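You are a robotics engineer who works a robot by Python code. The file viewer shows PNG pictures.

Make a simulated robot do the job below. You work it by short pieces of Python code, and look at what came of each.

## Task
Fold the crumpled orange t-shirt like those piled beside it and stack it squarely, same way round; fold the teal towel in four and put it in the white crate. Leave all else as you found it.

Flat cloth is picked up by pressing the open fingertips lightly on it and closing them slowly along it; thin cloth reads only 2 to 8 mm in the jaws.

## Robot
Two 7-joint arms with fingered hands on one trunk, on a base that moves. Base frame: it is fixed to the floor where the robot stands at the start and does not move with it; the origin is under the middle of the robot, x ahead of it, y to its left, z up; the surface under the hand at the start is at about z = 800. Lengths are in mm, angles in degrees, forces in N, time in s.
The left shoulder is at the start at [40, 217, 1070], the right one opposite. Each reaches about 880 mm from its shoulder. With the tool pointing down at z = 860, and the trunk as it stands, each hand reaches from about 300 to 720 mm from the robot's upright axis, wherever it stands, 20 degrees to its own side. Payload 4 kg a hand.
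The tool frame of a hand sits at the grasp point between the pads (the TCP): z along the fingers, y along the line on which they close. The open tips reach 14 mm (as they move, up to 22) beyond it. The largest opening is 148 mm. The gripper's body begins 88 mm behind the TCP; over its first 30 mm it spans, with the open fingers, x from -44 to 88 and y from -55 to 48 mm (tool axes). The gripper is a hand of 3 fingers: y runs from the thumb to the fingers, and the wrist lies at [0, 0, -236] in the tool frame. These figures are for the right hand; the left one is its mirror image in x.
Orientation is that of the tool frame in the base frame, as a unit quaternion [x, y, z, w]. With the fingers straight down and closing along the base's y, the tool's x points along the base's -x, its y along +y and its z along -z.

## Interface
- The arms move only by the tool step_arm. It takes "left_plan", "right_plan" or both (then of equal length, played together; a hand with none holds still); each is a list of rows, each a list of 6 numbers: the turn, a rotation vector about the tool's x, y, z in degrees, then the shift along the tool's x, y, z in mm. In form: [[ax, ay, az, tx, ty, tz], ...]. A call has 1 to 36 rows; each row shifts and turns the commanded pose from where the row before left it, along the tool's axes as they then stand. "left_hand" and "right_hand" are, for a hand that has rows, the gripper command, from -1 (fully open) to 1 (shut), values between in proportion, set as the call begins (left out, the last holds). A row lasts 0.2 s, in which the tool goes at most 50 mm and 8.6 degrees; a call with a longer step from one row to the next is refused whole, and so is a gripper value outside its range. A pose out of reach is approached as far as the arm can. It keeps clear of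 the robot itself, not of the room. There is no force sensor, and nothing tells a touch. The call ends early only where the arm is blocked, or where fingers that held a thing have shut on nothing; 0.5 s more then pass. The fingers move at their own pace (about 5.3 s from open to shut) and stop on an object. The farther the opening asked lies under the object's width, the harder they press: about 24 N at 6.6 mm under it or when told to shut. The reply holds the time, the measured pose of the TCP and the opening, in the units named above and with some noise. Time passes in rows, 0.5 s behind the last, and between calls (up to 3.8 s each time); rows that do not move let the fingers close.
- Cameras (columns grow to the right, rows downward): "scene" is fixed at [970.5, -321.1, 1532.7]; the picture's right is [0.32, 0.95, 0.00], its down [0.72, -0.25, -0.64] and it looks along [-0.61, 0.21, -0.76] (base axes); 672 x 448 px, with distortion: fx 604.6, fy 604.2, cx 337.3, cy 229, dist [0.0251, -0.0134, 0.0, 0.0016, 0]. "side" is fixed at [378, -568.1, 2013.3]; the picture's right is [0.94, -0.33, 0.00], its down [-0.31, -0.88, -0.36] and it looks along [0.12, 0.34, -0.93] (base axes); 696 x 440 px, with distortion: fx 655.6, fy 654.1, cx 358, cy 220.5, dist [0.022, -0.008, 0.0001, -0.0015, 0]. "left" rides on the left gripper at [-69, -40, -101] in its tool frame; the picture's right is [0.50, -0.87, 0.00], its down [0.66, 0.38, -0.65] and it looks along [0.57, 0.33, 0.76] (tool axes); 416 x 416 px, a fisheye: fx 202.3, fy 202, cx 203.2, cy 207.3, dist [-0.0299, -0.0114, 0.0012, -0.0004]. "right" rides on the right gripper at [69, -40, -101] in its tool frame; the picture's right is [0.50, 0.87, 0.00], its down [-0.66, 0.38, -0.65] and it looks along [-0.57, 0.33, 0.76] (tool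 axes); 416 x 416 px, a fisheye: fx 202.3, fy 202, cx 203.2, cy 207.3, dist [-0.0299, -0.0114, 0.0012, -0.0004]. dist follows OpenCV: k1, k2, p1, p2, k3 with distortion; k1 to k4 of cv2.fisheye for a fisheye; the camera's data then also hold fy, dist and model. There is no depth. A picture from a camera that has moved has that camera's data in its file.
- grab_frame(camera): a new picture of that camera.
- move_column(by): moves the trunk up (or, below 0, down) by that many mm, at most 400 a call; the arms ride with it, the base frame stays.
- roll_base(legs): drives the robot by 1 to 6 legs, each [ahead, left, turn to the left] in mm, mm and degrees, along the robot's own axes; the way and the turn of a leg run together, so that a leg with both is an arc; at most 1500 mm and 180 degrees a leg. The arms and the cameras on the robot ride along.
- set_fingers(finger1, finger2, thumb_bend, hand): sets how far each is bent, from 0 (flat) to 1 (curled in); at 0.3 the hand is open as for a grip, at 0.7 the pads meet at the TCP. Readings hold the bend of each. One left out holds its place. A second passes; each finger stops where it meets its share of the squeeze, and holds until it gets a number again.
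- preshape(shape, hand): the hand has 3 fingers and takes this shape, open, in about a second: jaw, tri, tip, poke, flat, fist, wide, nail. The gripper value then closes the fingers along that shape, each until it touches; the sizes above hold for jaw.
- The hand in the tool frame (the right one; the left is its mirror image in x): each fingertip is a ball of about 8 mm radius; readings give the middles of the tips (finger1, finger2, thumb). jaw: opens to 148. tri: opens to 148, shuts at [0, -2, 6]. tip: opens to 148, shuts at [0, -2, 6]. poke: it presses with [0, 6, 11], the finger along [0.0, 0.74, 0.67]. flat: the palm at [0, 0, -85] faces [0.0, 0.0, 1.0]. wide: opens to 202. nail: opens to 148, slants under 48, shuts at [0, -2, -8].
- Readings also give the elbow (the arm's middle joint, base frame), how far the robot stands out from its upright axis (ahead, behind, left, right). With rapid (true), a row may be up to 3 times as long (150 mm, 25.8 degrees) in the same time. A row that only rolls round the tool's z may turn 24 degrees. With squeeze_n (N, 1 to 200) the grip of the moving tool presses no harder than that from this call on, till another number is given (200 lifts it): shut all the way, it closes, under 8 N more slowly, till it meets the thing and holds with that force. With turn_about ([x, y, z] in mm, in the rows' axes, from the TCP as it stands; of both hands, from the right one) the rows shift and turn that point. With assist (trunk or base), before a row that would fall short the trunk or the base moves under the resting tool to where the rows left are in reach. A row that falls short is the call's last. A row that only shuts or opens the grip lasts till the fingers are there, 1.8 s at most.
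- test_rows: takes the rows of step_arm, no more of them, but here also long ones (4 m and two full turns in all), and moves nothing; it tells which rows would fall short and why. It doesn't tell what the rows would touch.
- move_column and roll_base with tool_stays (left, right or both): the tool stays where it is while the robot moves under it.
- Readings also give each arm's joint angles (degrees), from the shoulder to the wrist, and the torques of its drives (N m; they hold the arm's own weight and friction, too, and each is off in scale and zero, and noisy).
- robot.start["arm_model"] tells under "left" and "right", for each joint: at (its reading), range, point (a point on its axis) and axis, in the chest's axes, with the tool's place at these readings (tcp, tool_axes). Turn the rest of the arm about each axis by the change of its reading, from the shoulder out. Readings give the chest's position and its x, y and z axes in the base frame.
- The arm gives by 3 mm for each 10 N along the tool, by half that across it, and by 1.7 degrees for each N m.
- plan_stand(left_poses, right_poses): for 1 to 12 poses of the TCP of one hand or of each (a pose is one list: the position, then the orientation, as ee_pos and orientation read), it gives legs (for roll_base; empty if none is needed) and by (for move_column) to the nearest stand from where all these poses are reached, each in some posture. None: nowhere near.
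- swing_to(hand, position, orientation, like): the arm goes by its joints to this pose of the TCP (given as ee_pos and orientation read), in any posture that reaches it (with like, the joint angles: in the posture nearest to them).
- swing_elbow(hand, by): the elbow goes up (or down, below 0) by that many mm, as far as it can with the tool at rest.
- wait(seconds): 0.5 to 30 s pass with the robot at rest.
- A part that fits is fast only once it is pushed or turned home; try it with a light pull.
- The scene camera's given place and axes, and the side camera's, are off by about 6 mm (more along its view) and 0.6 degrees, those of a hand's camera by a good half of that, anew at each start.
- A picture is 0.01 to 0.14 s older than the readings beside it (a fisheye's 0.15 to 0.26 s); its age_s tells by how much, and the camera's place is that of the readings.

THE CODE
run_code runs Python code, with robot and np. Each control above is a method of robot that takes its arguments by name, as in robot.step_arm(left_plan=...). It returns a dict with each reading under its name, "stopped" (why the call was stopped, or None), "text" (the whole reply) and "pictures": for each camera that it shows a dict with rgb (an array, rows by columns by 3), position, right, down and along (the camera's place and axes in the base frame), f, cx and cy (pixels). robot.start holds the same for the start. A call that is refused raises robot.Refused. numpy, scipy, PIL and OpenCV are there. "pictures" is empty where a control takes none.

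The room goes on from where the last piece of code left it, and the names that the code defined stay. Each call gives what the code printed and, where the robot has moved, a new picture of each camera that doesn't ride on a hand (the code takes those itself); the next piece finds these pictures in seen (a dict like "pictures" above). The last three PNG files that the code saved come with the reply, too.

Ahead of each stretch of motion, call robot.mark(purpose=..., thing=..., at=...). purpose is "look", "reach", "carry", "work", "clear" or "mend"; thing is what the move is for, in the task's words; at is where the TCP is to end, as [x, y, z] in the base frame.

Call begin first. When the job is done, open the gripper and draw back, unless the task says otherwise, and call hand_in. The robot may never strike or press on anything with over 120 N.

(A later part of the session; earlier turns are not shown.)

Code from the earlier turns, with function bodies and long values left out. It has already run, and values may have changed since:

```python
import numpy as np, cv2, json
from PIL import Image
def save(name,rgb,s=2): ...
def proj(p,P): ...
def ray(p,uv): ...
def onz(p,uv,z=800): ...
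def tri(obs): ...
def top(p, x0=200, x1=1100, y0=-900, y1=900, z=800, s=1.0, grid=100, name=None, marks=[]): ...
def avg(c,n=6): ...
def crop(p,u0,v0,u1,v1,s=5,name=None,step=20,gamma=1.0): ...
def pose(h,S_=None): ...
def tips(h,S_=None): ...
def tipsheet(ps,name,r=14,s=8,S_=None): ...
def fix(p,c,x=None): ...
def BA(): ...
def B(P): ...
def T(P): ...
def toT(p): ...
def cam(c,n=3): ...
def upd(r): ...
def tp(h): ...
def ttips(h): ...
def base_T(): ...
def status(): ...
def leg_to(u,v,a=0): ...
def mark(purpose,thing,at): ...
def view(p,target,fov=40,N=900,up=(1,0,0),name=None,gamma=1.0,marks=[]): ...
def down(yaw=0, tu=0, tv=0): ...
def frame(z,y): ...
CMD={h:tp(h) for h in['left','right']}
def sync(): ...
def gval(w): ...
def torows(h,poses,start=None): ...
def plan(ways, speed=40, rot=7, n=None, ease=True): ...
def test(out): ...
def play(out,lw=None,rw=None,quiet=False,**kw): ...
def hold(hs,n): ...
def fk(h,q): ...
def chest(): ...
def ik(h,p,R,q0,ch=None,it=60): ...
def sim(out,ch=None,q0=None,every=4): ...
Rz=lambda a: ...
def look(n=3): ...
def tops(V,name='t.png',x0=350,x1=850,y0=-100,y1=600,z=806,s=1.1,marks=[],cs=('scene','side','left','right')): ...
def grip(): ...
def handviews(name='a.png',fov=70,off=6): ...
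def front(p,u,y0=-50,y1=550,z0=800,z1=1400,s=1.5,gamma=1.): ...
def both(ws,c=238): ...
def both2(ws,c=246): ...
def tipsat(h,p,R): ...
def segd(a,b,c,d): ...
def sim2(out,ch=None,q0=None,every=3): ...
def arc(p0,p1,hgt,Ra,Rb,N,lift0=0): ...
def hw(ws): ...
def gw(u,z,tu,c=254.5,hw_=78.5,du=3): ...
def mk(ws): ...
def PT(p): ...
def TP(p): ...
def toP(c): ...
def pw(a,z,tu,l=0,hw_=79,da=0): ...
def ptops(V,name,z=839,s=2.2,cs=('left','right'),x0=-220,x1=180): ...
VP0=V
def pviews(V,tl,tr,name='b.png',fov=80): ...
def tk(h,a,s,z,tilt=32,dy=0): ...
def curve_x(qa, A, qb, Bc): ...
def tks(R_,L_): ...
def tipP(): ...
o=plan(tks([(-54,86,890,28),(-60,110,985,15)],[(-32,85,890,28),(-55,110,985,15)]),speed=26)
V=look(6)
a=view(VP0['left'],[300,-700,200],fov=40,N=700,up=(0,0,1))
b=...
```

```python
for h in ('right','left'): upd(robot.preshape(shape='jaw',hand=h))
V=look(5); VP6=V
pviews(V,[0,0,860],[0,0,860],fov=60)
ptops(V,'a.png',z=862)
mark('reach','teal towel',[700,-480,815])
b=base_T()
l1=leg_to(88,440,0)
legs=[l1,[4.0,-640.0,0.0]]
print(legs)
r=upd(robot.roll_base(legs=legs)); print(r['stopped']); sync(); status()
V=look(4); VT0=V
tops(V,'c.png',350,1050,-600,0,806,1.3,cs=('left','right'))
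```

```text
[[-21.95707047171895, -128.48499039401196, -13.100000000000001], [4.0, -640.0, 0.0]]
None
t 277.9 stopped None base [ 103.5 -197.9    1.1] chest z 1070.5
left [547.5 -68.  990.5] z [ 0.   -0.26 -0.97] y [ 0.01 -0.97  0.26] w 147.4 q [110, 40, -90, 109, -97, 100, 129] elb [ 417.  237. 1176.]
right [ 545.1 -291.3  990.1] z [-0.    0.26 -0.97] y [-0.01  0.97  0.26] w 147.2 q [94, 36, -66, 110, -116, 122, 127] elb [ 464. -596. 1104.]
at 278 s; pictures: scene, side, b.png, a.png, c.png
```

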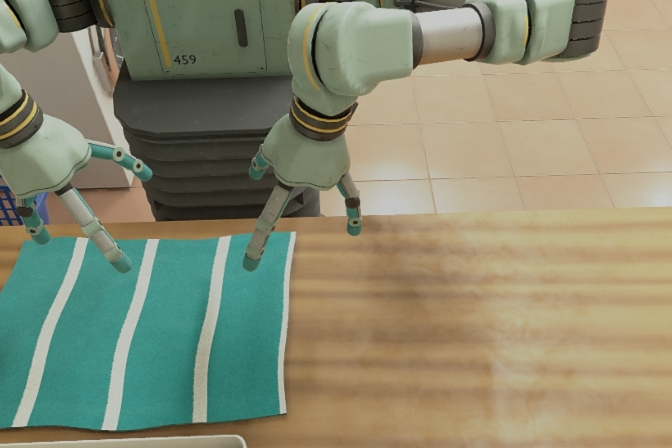

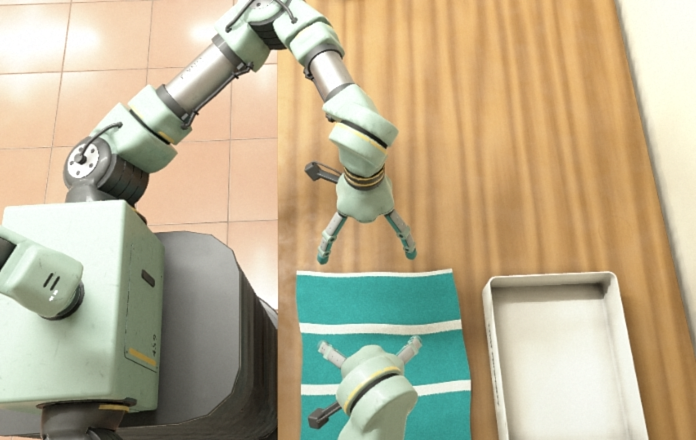

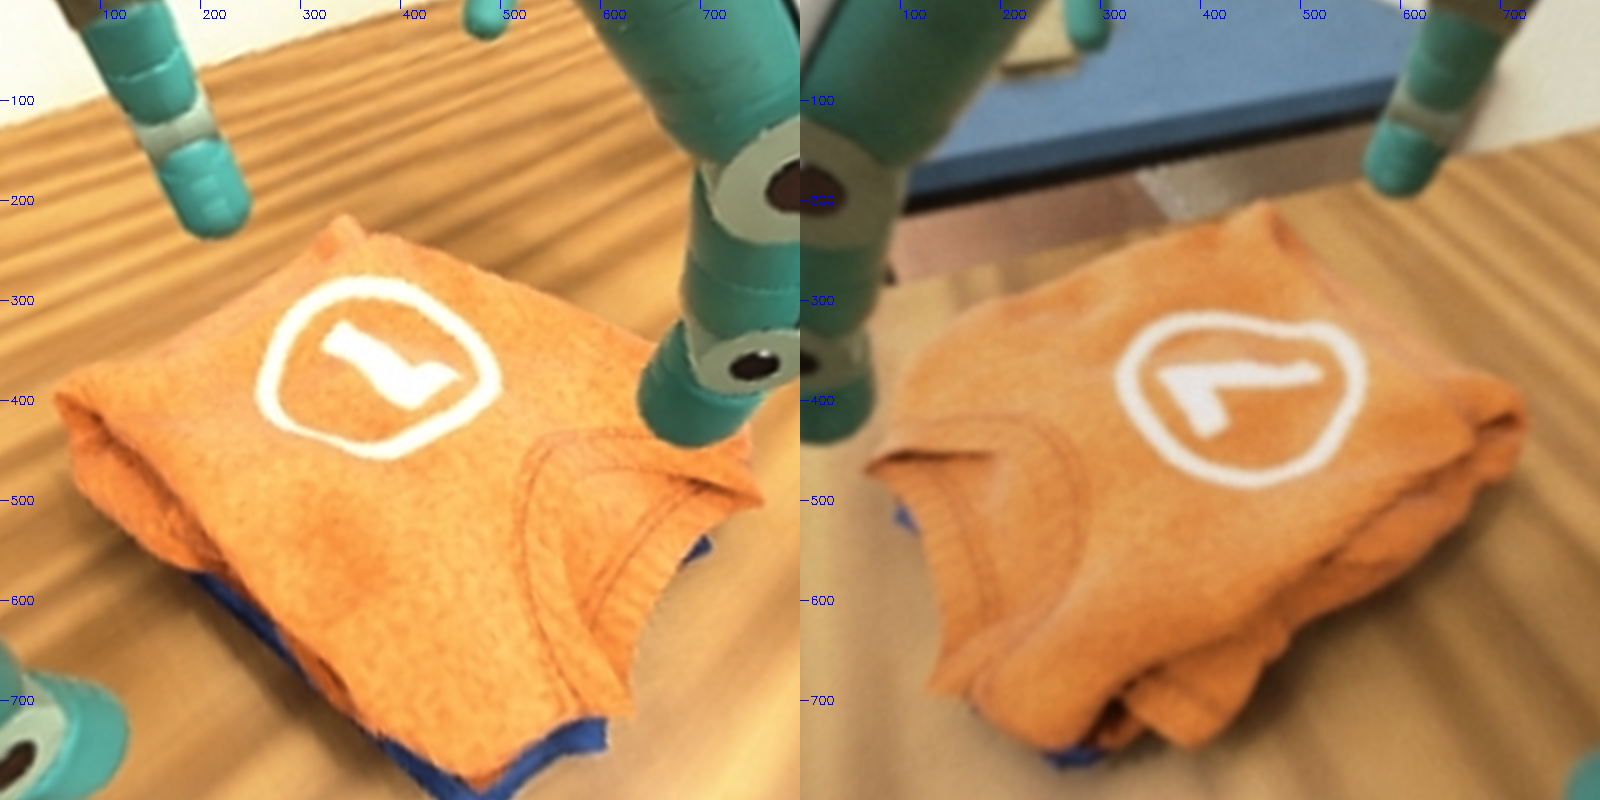

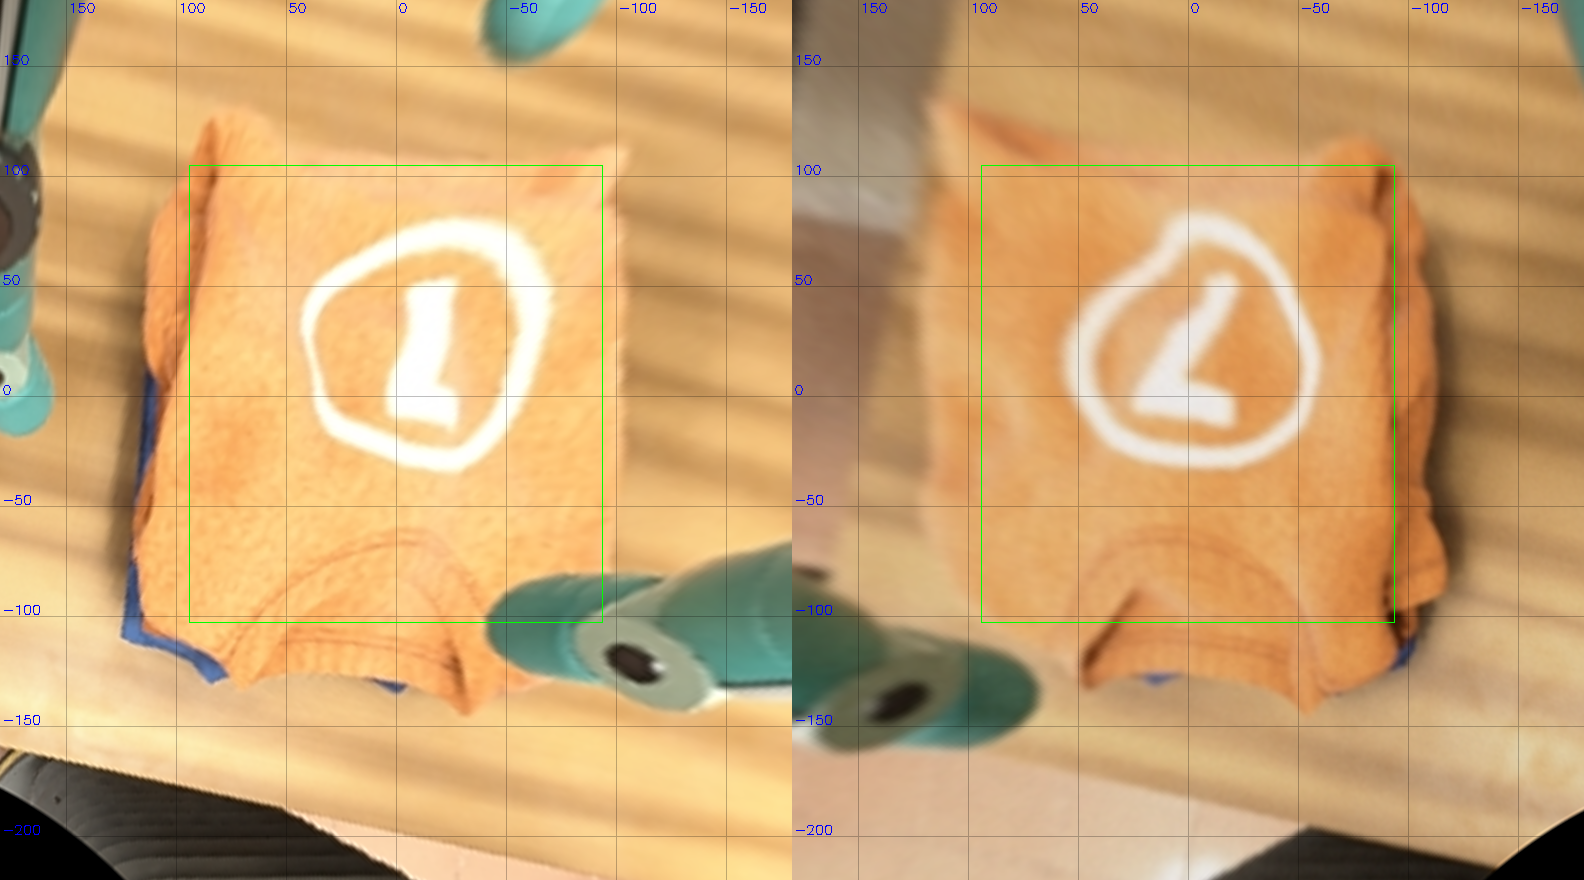

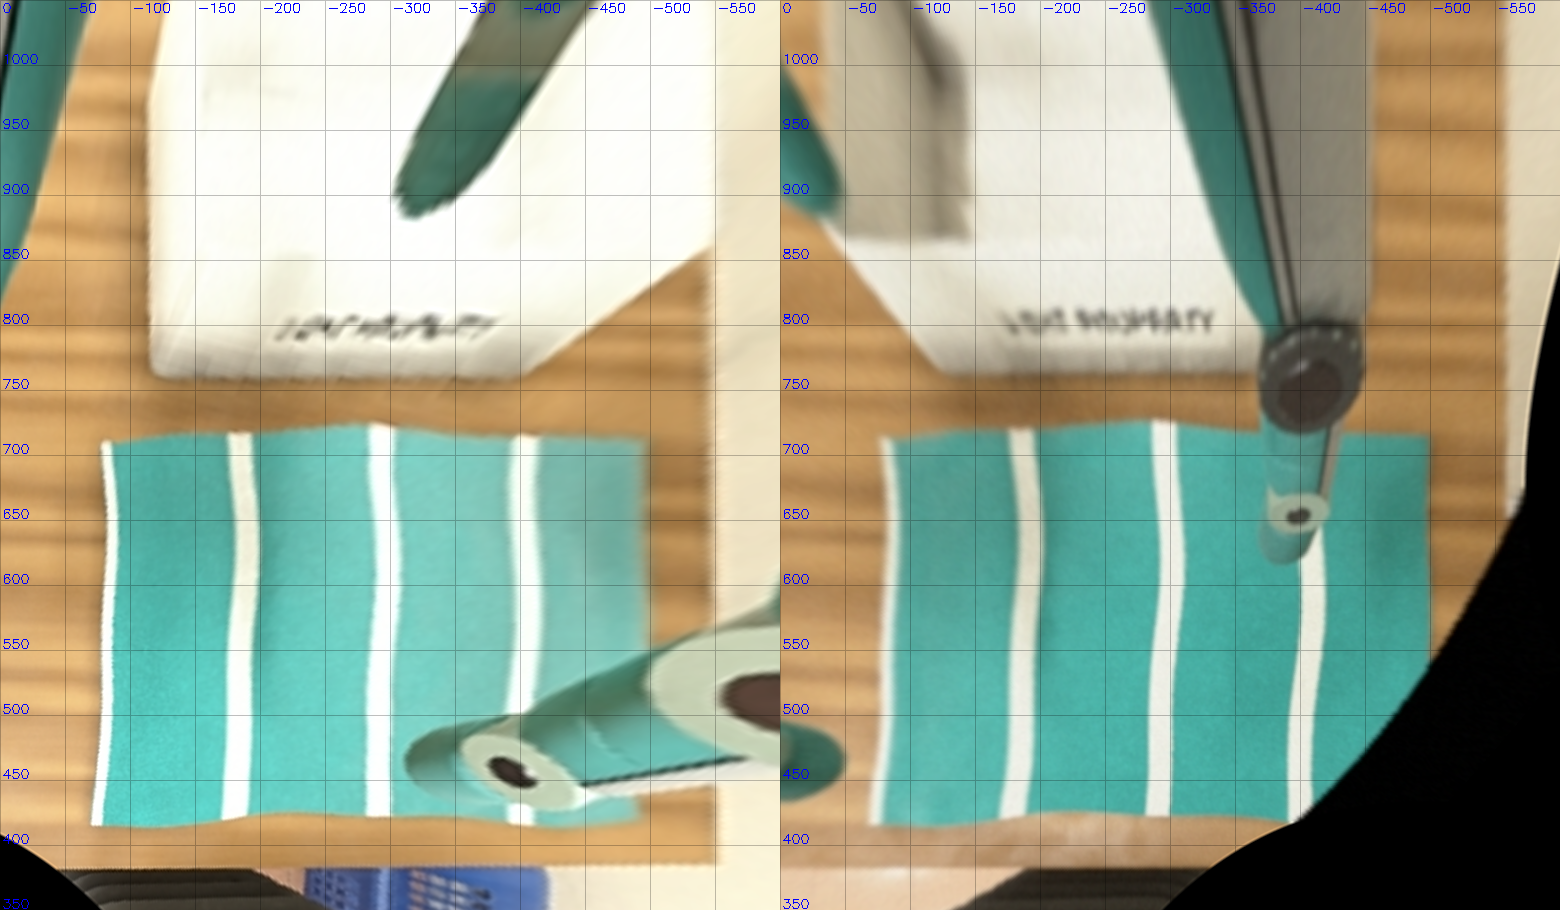

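```python
RY,LY=45,75
app={'right':[([640,-420,950],down(22,3,12)),([696,-480,880],down(RY,4,8)),([700,-484,850],down(RY,4,8))],
     'left':[([480,-250,950],down(128,0,-8)),([434,-455,880],down(LY+8,0,0)),([432,-477,850],down(LY,0,0))]}
oa=plan(app,speed=40,rot=8); r=test(oa); q=sim2(oa)
def fw(v,z,tu,tvr,tvl,du=0): return {'right':([700-du,v-7,z],down(RY,tu,tvr)),'left':([432-du,v,z],down(LY,0,tvl))}
fold=[fw(-477,815,4,8,0),fw(-468,850,4,6,0),fw(-425,910,4,3,-3),fw(-350,950,5,0,-8),fw(-270,958,7,-3,-13),fw(-190,930,10,-7,-18),fw(-135,885,13,-10,-22),fw(-105,835,15,-12,-25)]
al={h:app[h]+[w[h] for w in fold] for h in CMD}
o=plan(al,speed=40,rot=8); r=test(o); q=sim2(o)
```

```text
15 rows: left hand would fall short: row 13, 14, 15 (row 13: joint 2 at its end (1 is at the shoulder); short by 17.0 mm and 4.0 degrees; no clear posture reaches the last pose from here; it does with the base 0.0 mm ahead and -100.0 to the left and the trunk moved by -150.0; it does with the tool turned by [-29.0, -7.0, 0.0] degrees about the base axes; with assist the robot looks for a place from which the rows are in reach)
left fingertips at the last pose, as now bent (base frame): [[275.0, -502.0, 844.0], [199.0, -622.0, 843.0], [341.0, -627.0, 844.0]]
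right fingertips at the last pose, as now bent (base frame): [[446.0, -665.0, 836.0], [570.0, -600.0, 857.0], [566.0, -741.0, 840.0]]
2 d 227 2 2  l [110, 31, -90, 111, -97, 98, 121] e0 elb [446, 191, 1182] r [95, 41, -71, 103, -117, 121, 107] e0 elb [444, -624, 1108]
5 d 232 2 2  l [109, 17, -90, 110, -99, 95, 112] e0 elb [476, 110, 1189] r [96, 45, -76, 95, -118, 118, 87] e0 elb [429, -642, 1107]
8 d 236 2 2  l [109, 0, -92, 102, -100, 94, 98] e0 elb [486, 1, 1189] r [95, 46, -81, 87, -119, 114, 68] e0 elb [426, -646, 1103]
11 d 190 2 0  l [108, -21, -96, 82, -99, 95, 74] e0 elb [458, -127, 1173] r [94, 45, -84, 79, -119, 110, 51] e0 elb [431, -642, 1094]
14 d 168 2 1  l [93, -23, -90, 68, -122, 108, 49] e93 elb [467, -140, 1087] r [88, 45, -85, 76, -120, 104, 45] e0 elb [433, -640, 1067]
28 rows: left hand would fall short: row 13, 14, 25, 26, 27, 28 (row 13: joint 2 at its end (1 is at the shoulder); short by 28.0 mm and 6.0 degrees; another posture of the arm reaches the last pose; with assist the robot looks for a place from which the rows are in reach)
left fingertips at the last pose, as now bent (base frame): [[382.0, -156.0, 796.0], [310.0, -264.0, 854.0], [451.0, -272.0, 839.0]]
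right fingertips at the last pose, as now bent (base frame): [[557.0, -314.0, 813.0], [681.0, -247.0, 819.0], [672.0, -384.0, 856.0]]
2 d 227 2 2  l [110, 31, -90, 111, -97, 98, 121] e0 elb [447, 190, 1182] r [95, 42, -71, 103, -117, 120, 106] e0 elb [443, -624, 1108]
5 d 232 2 2  l [109, 16, -90, 110, -99, 95, 112] e0 elb [477, 105, 1189] r [96, 45, -77, 95, -118, 118, 86] e0 elb [429, -643, 1106]
8 d 236 2 2  l [109, -1, -92, 101, -100, 94, 96] e0 elb [485, -9, 1189] r [95, 46, -81, 87, -119, 114, 67] e0 elb [427, -646, 1103]
11 d 179 2 0  l [108, -23, -96, 79, -99, 95, 71] e0 elb [453, -139, 1169] r [93, 45, -85, 79, -119, 109, 49] e0 elb [431, -642, 1092]
14 d 170 2 1  l [86, -23, -90, 68, -130, 110, 48] e95 elb [467, -140, 1047] r [84, 45, -85, 76, -120, 100, 46] e0 elb [433, -640, 1048]
17 d 149 2 0  l [102, -21, -87, 83, -112, 105, 55] e0 elb [465, -128, 1143] r [97, 37, -88, 78, -123, 113, 50] e0 elb [459, -601, 1112]
20 d 205 2 0  l [101, 0, -79, 109, -113, 106, 61] e0 elb [498, 0, 1145] r [102, 23, -89, 75, -126, 118, 59] e0 elb [491, -517, 1146]
23 d 216 2 1  l [93, 22, -75, 129, -114, 102, 61] e0 elb [485, 142, 1099] r [101, 6, -91, 68, -131, 117, 68] e0 elb [508, -410, 1140]
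26 d 208 2 1  l [79, 43, -77, 139, -119, 90, 52] e0 elb [417, 257, 1022] r [93, -9, -95, 57, -138, 112, 75] e0 elb [503, -317, 1089]
27 d 206 2 1  l [76, 46, -78, 139, -121, 88, 50] e0 elb [404, 270, 1009] r [91, -11, -96, 54, -139, 110, 76] e0 elb [500, -305, 1077]
at 278 s; pictures: scene, side
```

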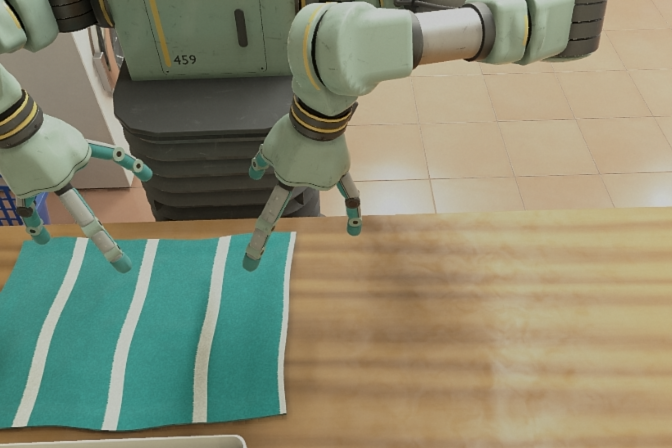

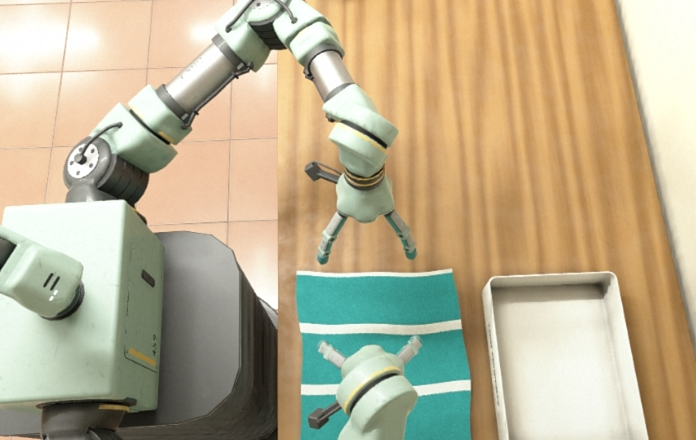

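```python
RY,LY=15,105
app={'right':[([640,-180,950],down(8,5,10)),([693,-98,880],down(RY,6,4)),([697,-92,850],down(RY,6,3))],
     'left':[([480,-75,950],down(145,0,-5)),([433,-83,880],down(LY+6,-3,2)),([429,-84,850],down(LY,-3,2))]}
oa=plan(app,speed=34,rot=8); r=test(oa); q=sim2(oa)
def fw(v,z,tu,tvr,tvl,du=0): return {'right':([697+du,v-8,z],down(RY,tu,tvr)),'left':([429+du,v,z],down(LY,-3,tvl))}
fold=[fw(-84,815,6,3,2),fw(-93,850,6,3,2),fw(-136,910,5,3,0,1),fw(-211,950,3,6,-3,2),fw(-291,958,2,10,-7,3),fw(-371,930,1,15,-11,3),fw(-426,885,0,20,-15,3),fw(-458,835,0,24,-18,3)]
al={h:app[h]+[w[h] for w in fold] for h in CMD}
o=plan(al,speed=40,rot=8); r=test(o); q=sim2(o,every=2)
```

```text
11 rows: every row is in reach
left fingertips at the last pose, as now bent (base frame): [[347.0, -135.0, 849.0], [341.0, -276.0, 842.0], [467.0, -210.0, 841.0]]
right fingertips at the last pose, as now bent (base frame): [[571.0, -250.0, 837.0], [711.0, -255.0, 853.0], [636.0, -375.0, 842.0]]
2 d 182 2 2  l [111, 38, -92, 116, -98, 101, 117] e0 elb [421, 231, 1180] r [95, 24, -73, 96, -122, 118, 121] e0 elb [494, -524, 1111]
5 d 202 2 2  l [111, 35, -95, 125, -101, 100, 105] e0 elb [431, 216, 1182] r [95, 11, -79, 79, -127, 114, 113] e0 elb [511, -443, 1109]
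8 d 201 1 1  l [108, 31, -99, 131, -104, 97, 92] e0 elb [451, 190, 1169] r [93, -3, -84, 58, -128, 109, 103] e0 elb [510, -354, 1095]
10 d 193 1 1  l [104, 29, -103, 133, -110, 94, 87] e0 elb [462, 180, 1145] r [90, -7, -86, 52, -130, 106, 101] e0 elb [506, -328, 1071]
24 rows: every row is in reach
left fingertips at the last pose, as now bent (base frame): [[237.0, -497.0, 814.0], [235.0, -633.0, 854.0], [358.0, -572.0, 819.0]]
right fingertips at the last pose, as now bent (base frame): [[464.0, -608.0, 838.0], [603.0, -616.0, 853.0], [532.0, -725.0, 797.0]]
1 d 191 2 2  l [111, 39, -91, 112, -98, 101, 121] e0 elb [419, 234, 1178] r [95, 28, -70, 101, -120, 120, 123] e0 elb [484, -551, 1109]
3 d 182 2 2  l [112, 37, -93, 119, -99, 101, 113] e0 elb [423, 227, 1182] r [95, 20, -75, 91, -124, 117, 118] e0 elb [502, -497, 1111]
5 d 202 2 2  l [111, 35, -95, 125, -101, 100, 105] e0 elb [431, 215, 1182] r [95, 11, -79, 79, -127, 114, 113] e0 elb [512, -442, 1109]
7 d 206 1 1  l [110, 32, -97, 129, -103, 98, 96] e0 elb [443, 200, 1175] r [94, 1, -82, 65, -128, 111, 106] e0 elb [512, -381, 1103]
9 d 194 1 1  l [105, 29, -102, 132, -108, 95, 88] e0 elb [460, 181, 1153] r [91, -6, -86, 52, -129, 107, 101] e0 elb [507, -332, 1079]
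11 d 194 2 1  l [104, 27, -103, 132, -110, 93, 88] e0 elb [467, 171, 1143] r [89, -5, -86, 54, -130, 106, 102] e0 elb [508, -338, 1069]
13 d 202 2 1  l [109, 22, -95, 127, -101, 96, 87] e0 elb [469, 139, 1182] r [96, 1, -85, 59, -127, 112, 98] e0 elb [512, -381, 1111]
15 d 214 2 1  l [111, 13, -90, 118, -97, 97, 88] e0 elb [477, 80, 1201] r [99, 12, -84, 66, -123, 115, 93] e0 elb [508, -449, 1130]
17 d 221 2 0  l [110, 3, -88, 108, -97, 95, 90] e0 elb [483, 17, 1198] r [98, 24, -82, 71, -120, 116, 87] e0 elb [493, -522, 1126]
19 d 202 2 0  l [106, -7, -89, 99, -100, 90, 93] e0 elb [485, -44, 1173] r [94, 34, -80, 73, -117, 113, 80] e0 elb [470, -583, 1101]
21 d 192 2 0  l [100, -14, -92, 92, -105, 83, 95] e0 elb [484, -89, 1129] r [87, 41, -78, 70, -113, 108, 71] e0 elb [446, -623, 1065]
23 d 194 2 0  l [93, -18, -95, 87, -110, 78, 97] e0 elb [481, -110, 1087] r [81, 44, -76, 67, -109, 103, 65] e0 elb [432, -639, 1034]
at 278 s; pictures: scene, side
```

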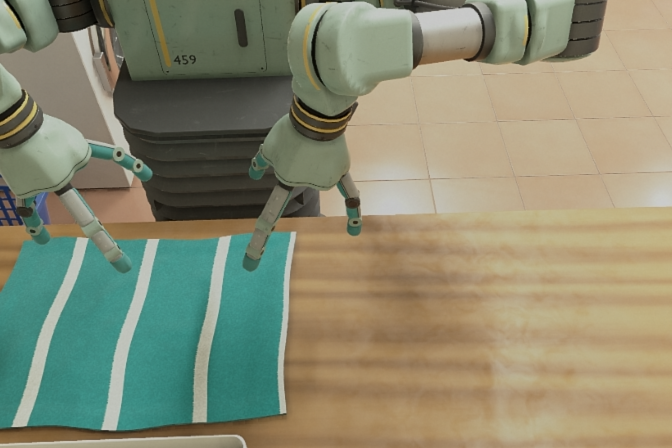

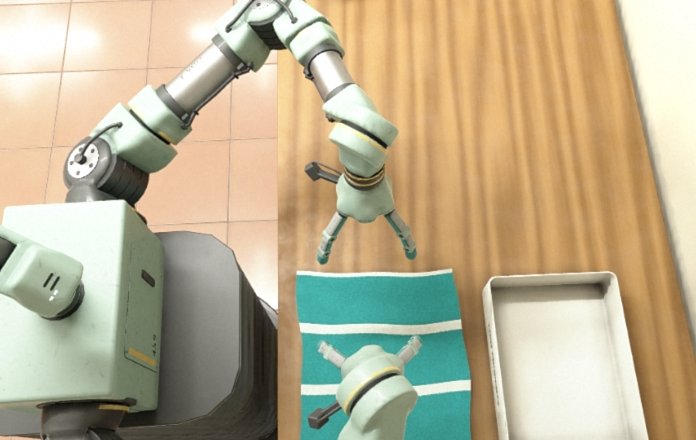

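```python
app={'right':[([650,-210,960],down(8,5,11)),([690,-100,890],down(RY,6,4)),([697,-92,845],down(RY,6,3))],
     'left':[([468,-70,955],down(145,0,-5)),([433,-82,885],down(LY+6,-3,2)),([429,-84,845],down(LY,-3,2))]}
oa=plan(app,speed=22,rot=6); r=test(oa); q=sim2(oa)
mark('reach','teal towel',[697,-92,814])
if 'every row is in reach' in r['text']:
    play(oa,lw=32,rw=32); grip()
    V=look(4)
    a=top(V['left'],370,490,-140,-20,z=805,s=6,grid=10,marks=list(ttips('left')))
    b=top(V['right'],650,770,-150,-30,z=805,s=6,grid=10,marks=list(ttips('right')))
    Image.fromarray(np.hstack([a,b])).save('a.png')
```

```text
16 rows: every row is in reach
left fingertips at the last pose, as now bent (base frame): [[347.0, -135.0, 844.0], [341.0, -277.0, 837.0], [467.0, -210.0, 836.0]]
right fingertips at the last pose, as now bent (base frame): [[571.0, -250.0, 832.0], [711.0, -255.0, 848.0], [636.0, -375.0, 837.0]]
2 d 212 2 2  l [111, 39, -91, 115, -97, 101, 121] e0 elb [416, 237, 1180] r [95, 29, -71, 98, -120, 120, 119] e0 elb [482, -556, 1112]
5 d 225 2 2  l [112, 38, -92, 123, -99, 101, 113] e0 elb [420, 230, 1185] r [96, 21, -75, 87, -124, 116, 113] e0 elb [499, -507, 1114]
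8 d 234 2 2  l [111, 35, -95, 128, -101, 100, 103] e0 elb [430, 217, 1183] r [95, 11, -79, 76, -126, 113, 109] e0 elb [511, -444, 1112]
11 d 208 2 1  l [109, 32, -98, 131, -103, 98, 93] e0 elb [446, 196, 1173] r [94, -1, -83, 62, -128, 110, 104] e0 elb [511, -369, 1103]
14 d 194 1 1  l [105, 29, -103, 132, -109, 94, 88] e0 elb [461, 181, 1148] r [90, -6, -85, 52, -130, 106, 101] e0 elb [506, -331, 1075]
15 d 193 1 1  l [103, 29, -104, 133, -111, 94, 87] e0 elb [463, 180, 1142] r [89, -7, -86, 52, -130, 105, 101] e0 elb [506, -329, 1068]
t 282.2 stopped None base [ 103.5 -198.     1.1] chest z 1071.3
left [428.8 -84.5 845. ] z [-0.05  0.03 -1.  ] y [-0.96 -0.26  0.04] w 31.5 q [104, 29, -104, 134, -111, 94, 88] elb [ 463.  178. 1144.]
right [696.8 -92.2 844.4] z [ 0.1   0.05 -0.99] y [-0.26  0.97  0.02] w 31.5 q [90, -6, -87, 53, -129, 105, 103] elb [ 507. -334. 1071.]
right err [-0.2 -0.2 -0.6] 0.2
left err [-0.2 -0.5  0. ] 0.3
left [[-19.8, 11.7, 6.3], [20.7, 12.1, 5.7], [0.2, -24.4, 5.5]] [0.62, 0.62, 0.61] 31.5
right [[20.0, 12.5, 6.8], [-21.1, 12.8, 5.4], [-0.2, -23.5, 6.2]] [0.61, 0.61, 0.61] 31.5
at 282 s; pictures: scene, side, a.png
```

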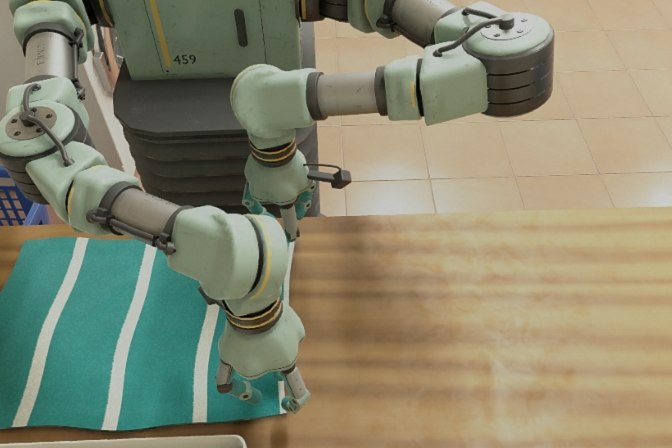

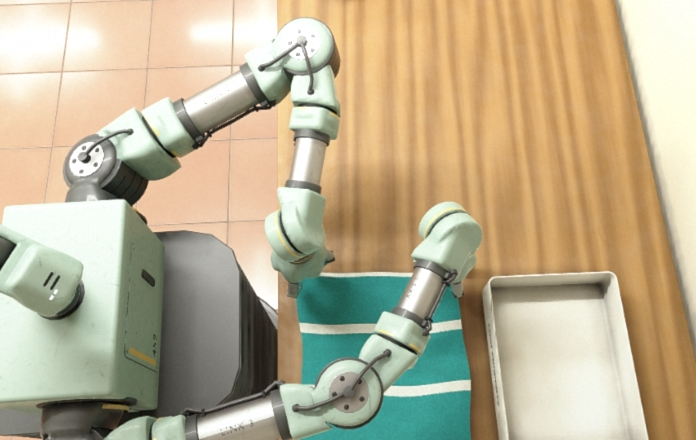

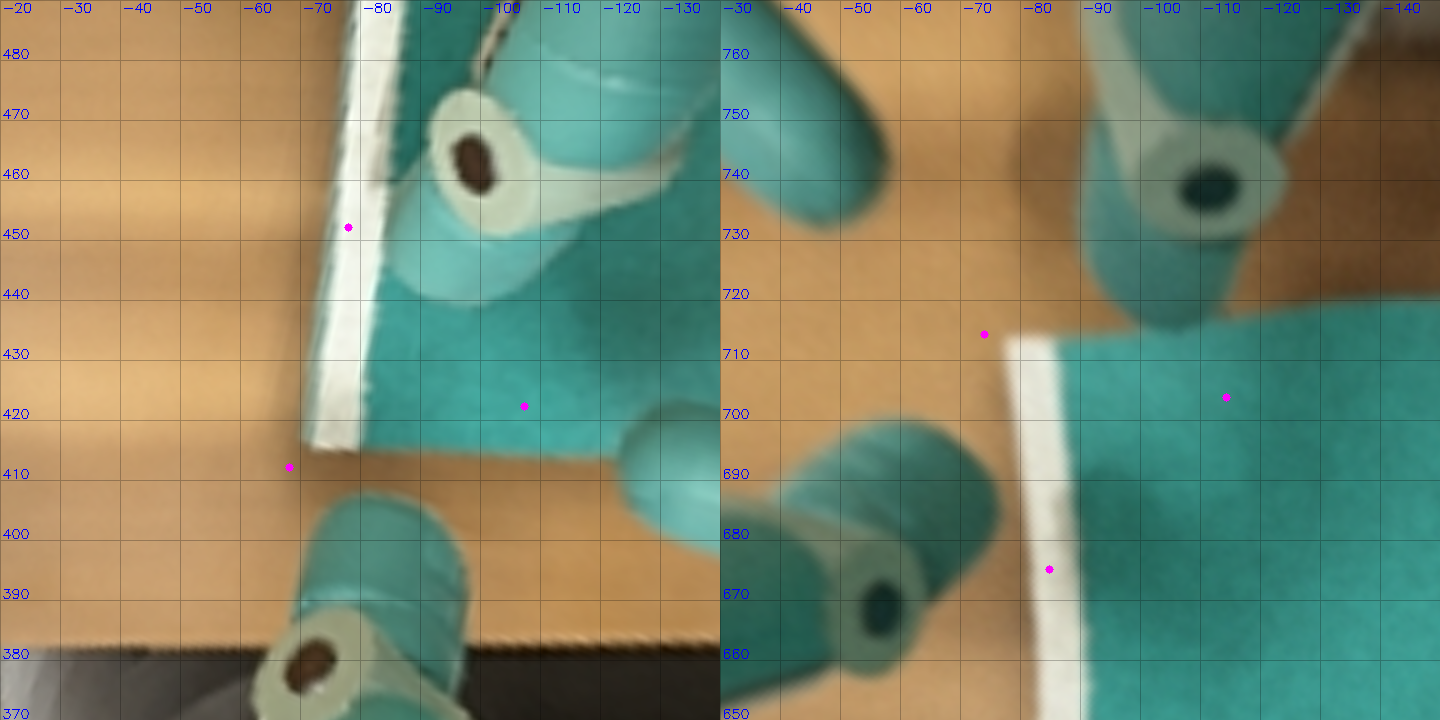

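```python
o=plan({'right':[([697.5,-96,822],down(RY,2.5,0.5)),([697.5,-96,814],down(RY,2,0))],'left':[([429,-88,822],down(LY,-2,0.5)),([429,-88,814],down(LY,-2,0))]},speed=14)
r=test(o)
if 'every row is in reach' in r['text']:
    play(o); print(ttips('left').round(1),ttips('right').round(1))
    dz=[tp(h)[0][2]-CMD[h][0][2] for h in CMD]
    if min(dz)>1.2:
        play(hold(['left','right'],2),lw=0,rw=0); grip()
    handviews('b.png',70)
```

```text
4 rows: every row is in reach
left fingertips at the last pose, as now bent (base frame): [[373.0, -191.0, 809.0], [371.0, -232.0, 808.0], [408.0, -212.0, 807.0]]
right fingertips at the last pose, as now bent (base frame): [[618.0, -285.0, 808.0], [659.0, -286.0, 809.0], [637.0, -322.0, 809.0]]
t 283.9 stopped None base [ 103.5 -198.     1.1] chest z 1071.4
left [429.4 -88.1 817.1] z [-0.03  0.   -1.  ] y [-0.97 -0.26  0.03] w 31.7 q [100, 29, -106, 135, -117, 91, 91] elb [ 466.  180. 1121.]
right [696.9 -97.  817.3] z [ 0.03  0.   -1.  ] y [-0.26  0.97 -0.01] w 31.7 q [88, -11, -89, 42, -127, 107, 95] elb [ 499. -306. 1061.]
right err [-0.6 -1.   3.3] 0.3
left err [ 0.4 -0.1  3.1] 0.3
[[ 412.8  -72.   811.3]
 [ 423.2 -111.2  811. ]
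 [ 451.6  -82.3  811. ]] [[ 674.6  -90.1  809.8]
 [ 714.1  -79.1  812.4]
 [ 703.4 -119.6  811.3]]
t 286.0 stopped None base [ 103.5 -198.     1.1] chest z 1071.3
left [431.  -88.6 816.1] z [-0.03 -0.   -1.  ] y [-0.97 -0.26  0.03] w 14.5 q [100, 29, -106, 135, -117, 91, 91] elb [ 467.  180. 1120.]
right [696.5 -97.3 817.4] z [ 0.03  0.   -1.  ] y [-0.26  0.97 -0.01] w 5.5 q [88, -11, -90, 43, -127, 107, 96] elb [ 500. -308. 1061.]
left err [ 2.  -0.6  2.1] 0.4
right err [-1.  -1.3  3.4] 0.1
left [[-3.5, -0.6, 5.0], [11.3, 3.4, 4.4], [-0.4, -17.5, 3.6]] [0.72, 0.69, 0.63] 14.5
right [[10.9, 4.2, 3.0], [-6.0, 4.7, 6.1], [0.2, -7.6, 5.9]] [0.7, 0.7, 0.69] 5.5
at 286 s; pictures: scene, side, b.png
```

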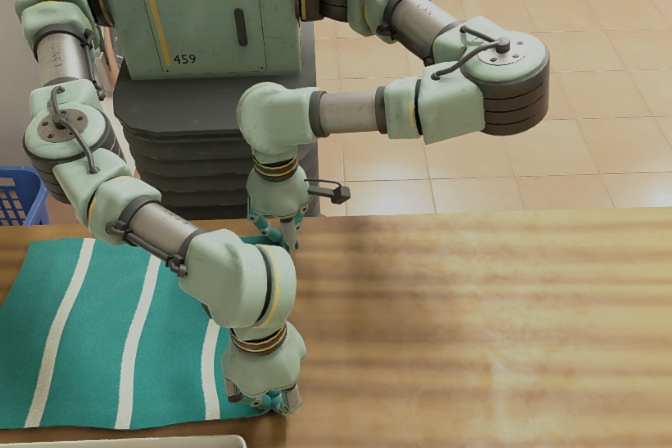

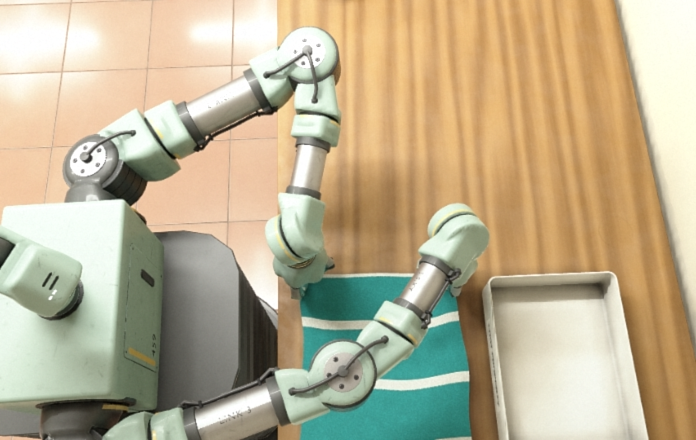

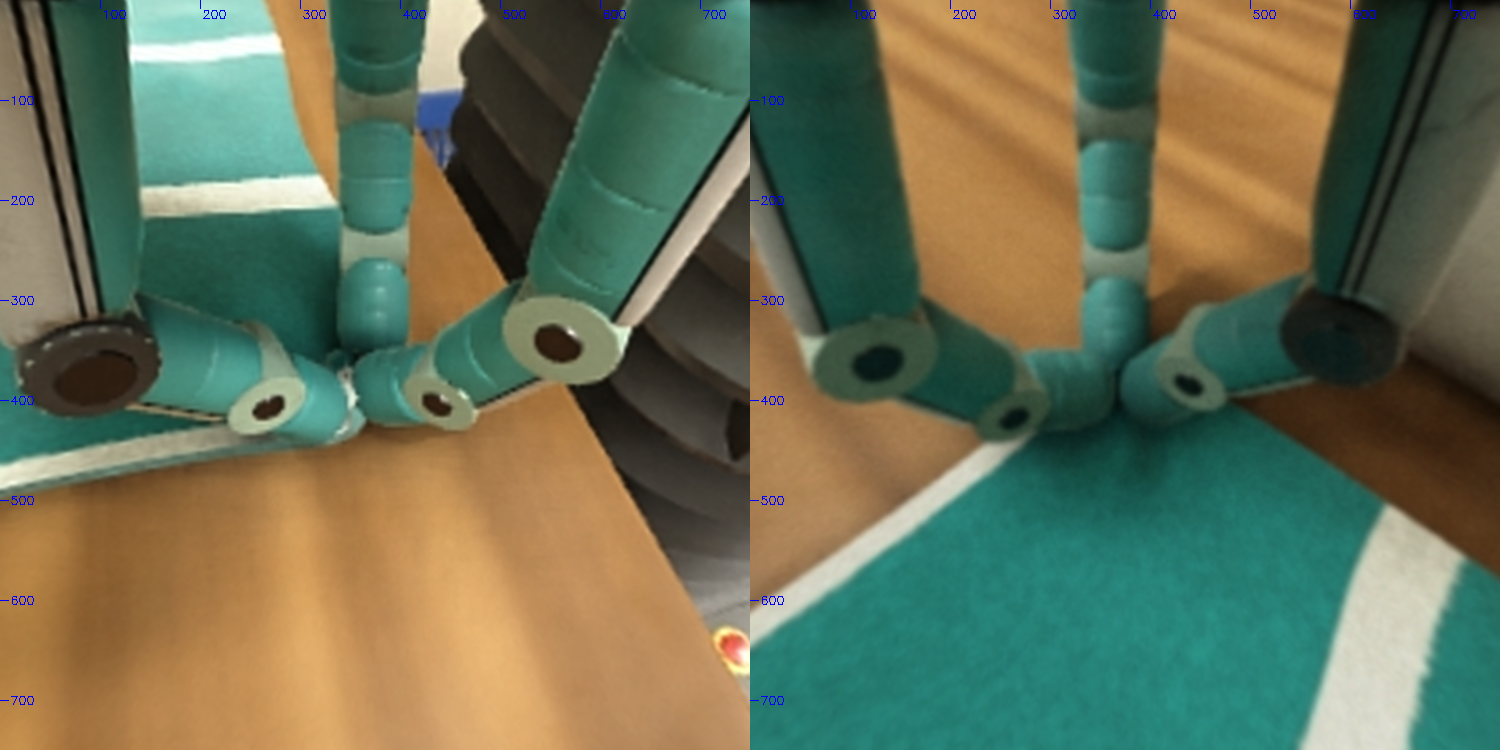

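```python
def fw(v,z,tu,tvr,tvl,ur=694,ul=436,dv=-8): return {'right':([ur,v+dv,z],down(RY,tu,tvr)),'left':([ul,v,z],down(LY,-2,tvl))}
mark('work','teal towel',[565,-455,835])
o=plan(mk([fw(-91,835,4,0,0,695,434),fw(-108,875,5,1,0),fw(-135,908,5,2,0)]),speed=20)
r=test(o)
if 'every row is in reach' in r['text']:
    play(o); grip()
    handviews('b.png',100)
    V=look(3)
    tops(V,'a.png',380,780,-560,-20,806,1.6)
```

```text
7 rows: every row is in reach
left fingertips at the last pose, as now bent (base frame): [[378.0, -255.0, 903.0], [372.0, -269.0, 904.0], [395.0, -259.0, 903.0]]
right fingertips at the last pose, as now bent (base frame): [[610.0, -336.0, 905.0], [627.0, -337.0, 903.0], [621.0, -350.0, 902.0]]
t 288.0 stopped None base [ 103.5 -198.     1.1] chest z 1071.3
left [ 436.2 -136.   908.3] z [-0.03  0.   -1.  ] y [-0.97 -0.26  0.03] w 14.0 q [109, 22, -95, 128, -103, 97, 87] elb [ 469.  138. 1181.]
right [ 693.4 -144.7  909. ] z [ 0.08  0.04 -1.  ] y [-0.26  0.96  0.01] w 5.3 q [97, 1, -87, 62, -126, 112, 100] elb [ 511. -383. 1116.]
left err [ 0.2 -1.   0.3] 0.2
right err [-0.6 -1.7  1. ] 0.3
left [[-3.5, -0.6, 5.0], [11.3, 3.4, 4.4], [0.1, -17.5, 4.2]] [0.72, 0.69, 0.63] 14.0
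right [[10.1, 4.9, 2.1], [-5.9, 5.5, 6.2], [0.2, -7.6, 5.9]] [0.7, 0.7, 0.69] 5.3
at 288 s; pictures: scene, side, b.png, a.png
```

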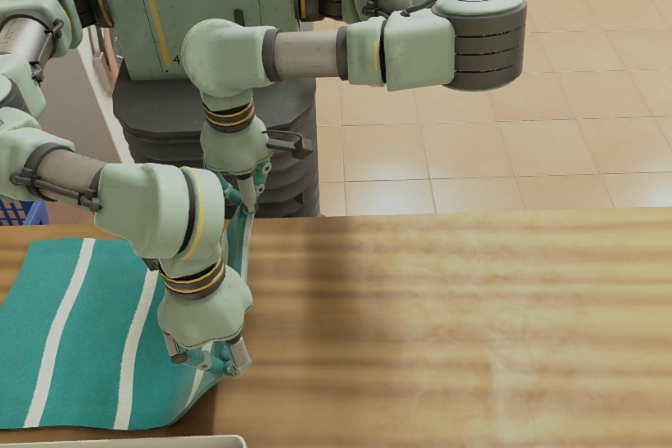

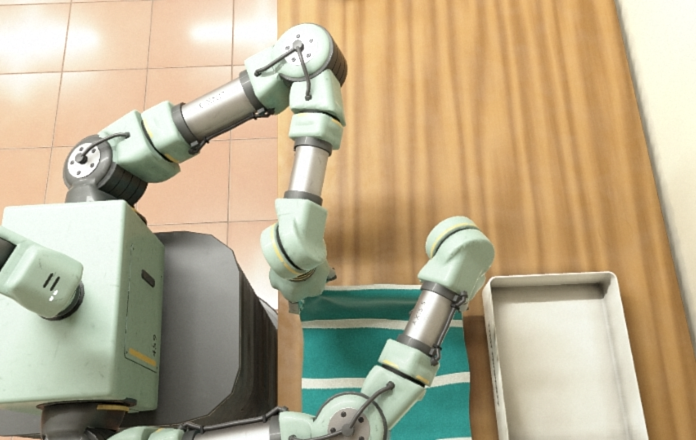

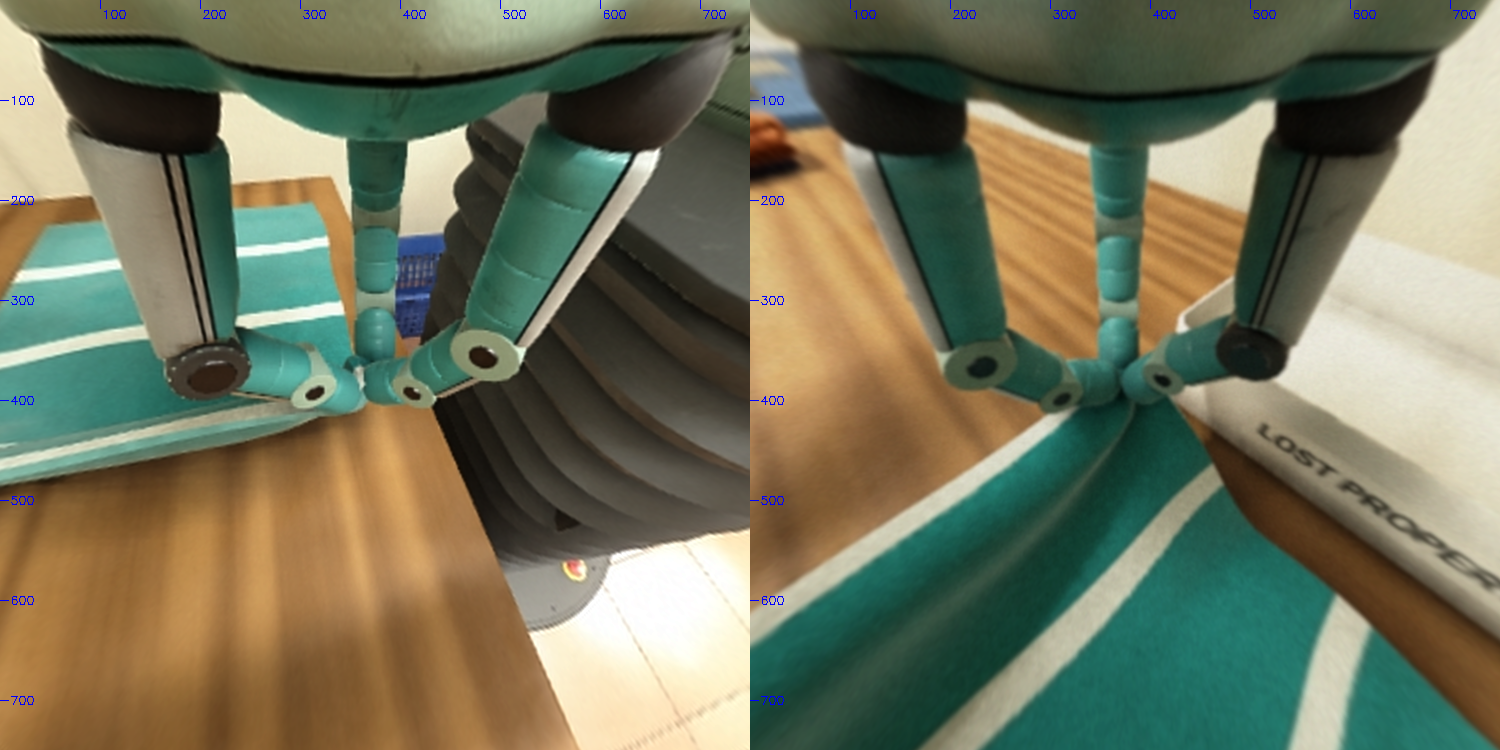

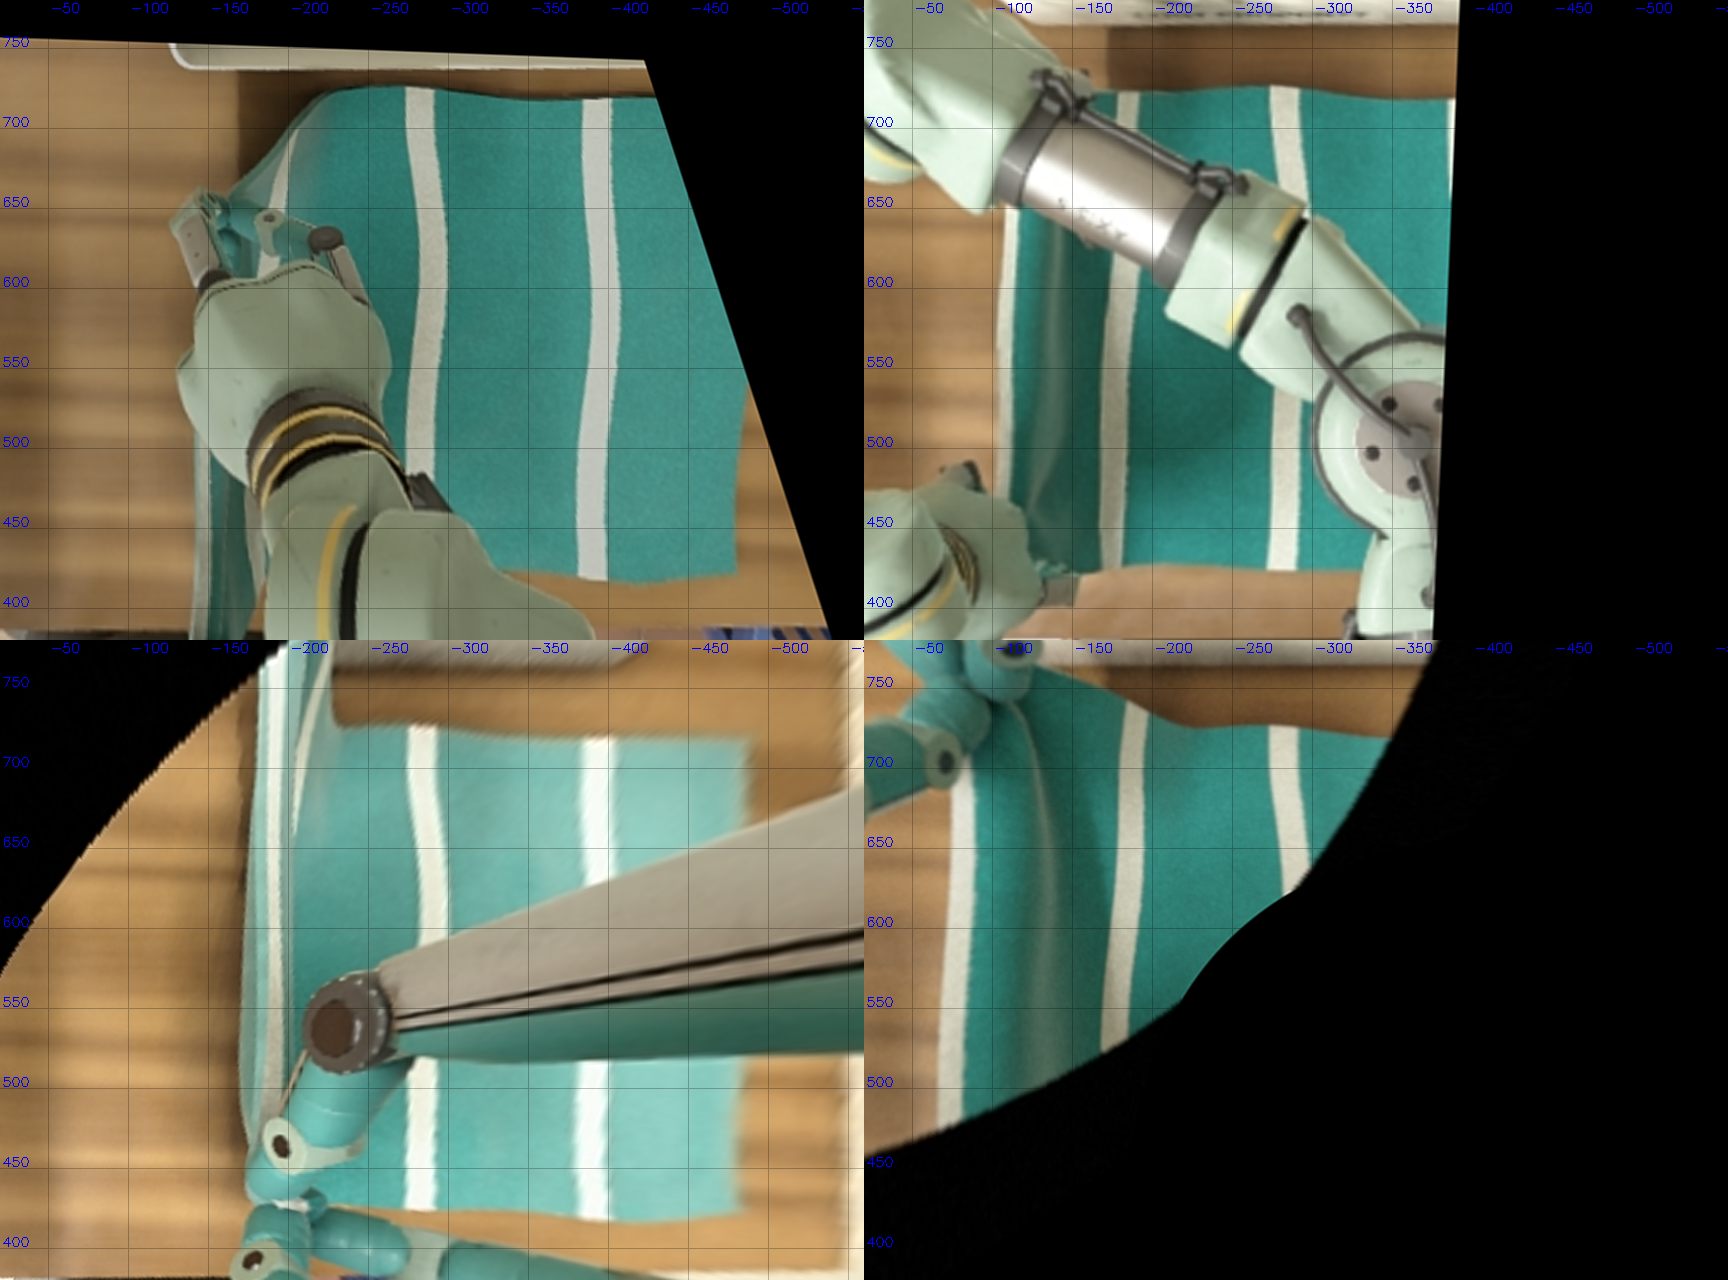

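```python
o=plan(mk([fw(-158,926,4,8,8,696,438)]),speed=20,rot=5)
play(o,quiet=True)
b=base_T()
r=upd(robot.roll_base(legs=[leg_to(b[0]-2,b[1]-182,b[2])])); print(r['stopped']); sync(); status(); grip()
V=look(3)
tops(V,'a.png',380,780,-560,-120,810,1.8)
land=[fw(-380,915,2,25,22,699,439),fw(-412,885,0,40,34,699,439),fw(-432,858,0,50,42,699,439)]
o=plan(mk(land),speed=20,rot=7); r=test(o); sim2(o)
```

```text
None
t 291.2 stopped None base [ 103.4 -379.9    1.3] chest z 1069.4
left [ 436.4 -344.8  925.9] z [-0.03  0.14 -0.99] y [-0.97 -0.26 -0.  ] w 14.0 q [113, 13, -96, 120, -100, 103, 85] elb [ 471. -103. 1209.]
right [ 694.3 -353.4  926.6] z [ 0.07  0.14 -0.99] y [-0.27  0.96  0.12] w 5.3 q [96, 8, -82, 66, -124, 111, 99] elb [ 512. -608. 1111.]
left [[-3.5, -0.6, 5.0], [10.1, 4.1, 3.7], [0.1, -17.5, 4.2]] [0.72, 0.69, 0.63] 14.0
right [[10.1, 4.9, 2.1], [-5.9, 5.5, 6.2], [0.2, -7.6, 5.9]] [0.7, 0.7, 0.69] 5.3
8 rows: every row is in reach
left fingertips at the last pose, as now bent (base frame): [[294.0, -536.0, 857.0], [290.0, -546.0, 848.0], [310.0, -540.0, 858.0]]
right fingertips at the last pose, as now bent (base frame): [[530.0, -618.0, 858.0], [546.0, -617.0, 859.0], [541.0, -626.0, 848.0]]
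2 d 195 1 1  l [115, -2, -103, 108, -99, 111, 80] e0 elb [472, -196, 1219] r [87, 18, -71, 72, -119, 103, 97] e0 elb [505, -677, 1060]
5 d 168 1 0  l [113, -19, -112, 91, -99, 119, 71] e0 elb [455, -302, 1193] r [73, 28, -59, 74, -108, 94, 89] e0 elb [476, -736, 986]
7 d 148 1 0  l [101, -23, -108, 82, -123, 143, 59] e0 elb [462, -326, 1124] r [66, 30, -54, 73, -103, 90, 83] e0 elb [459, -751, 953]
at 291 s; pictures: scene, side, a.png
```

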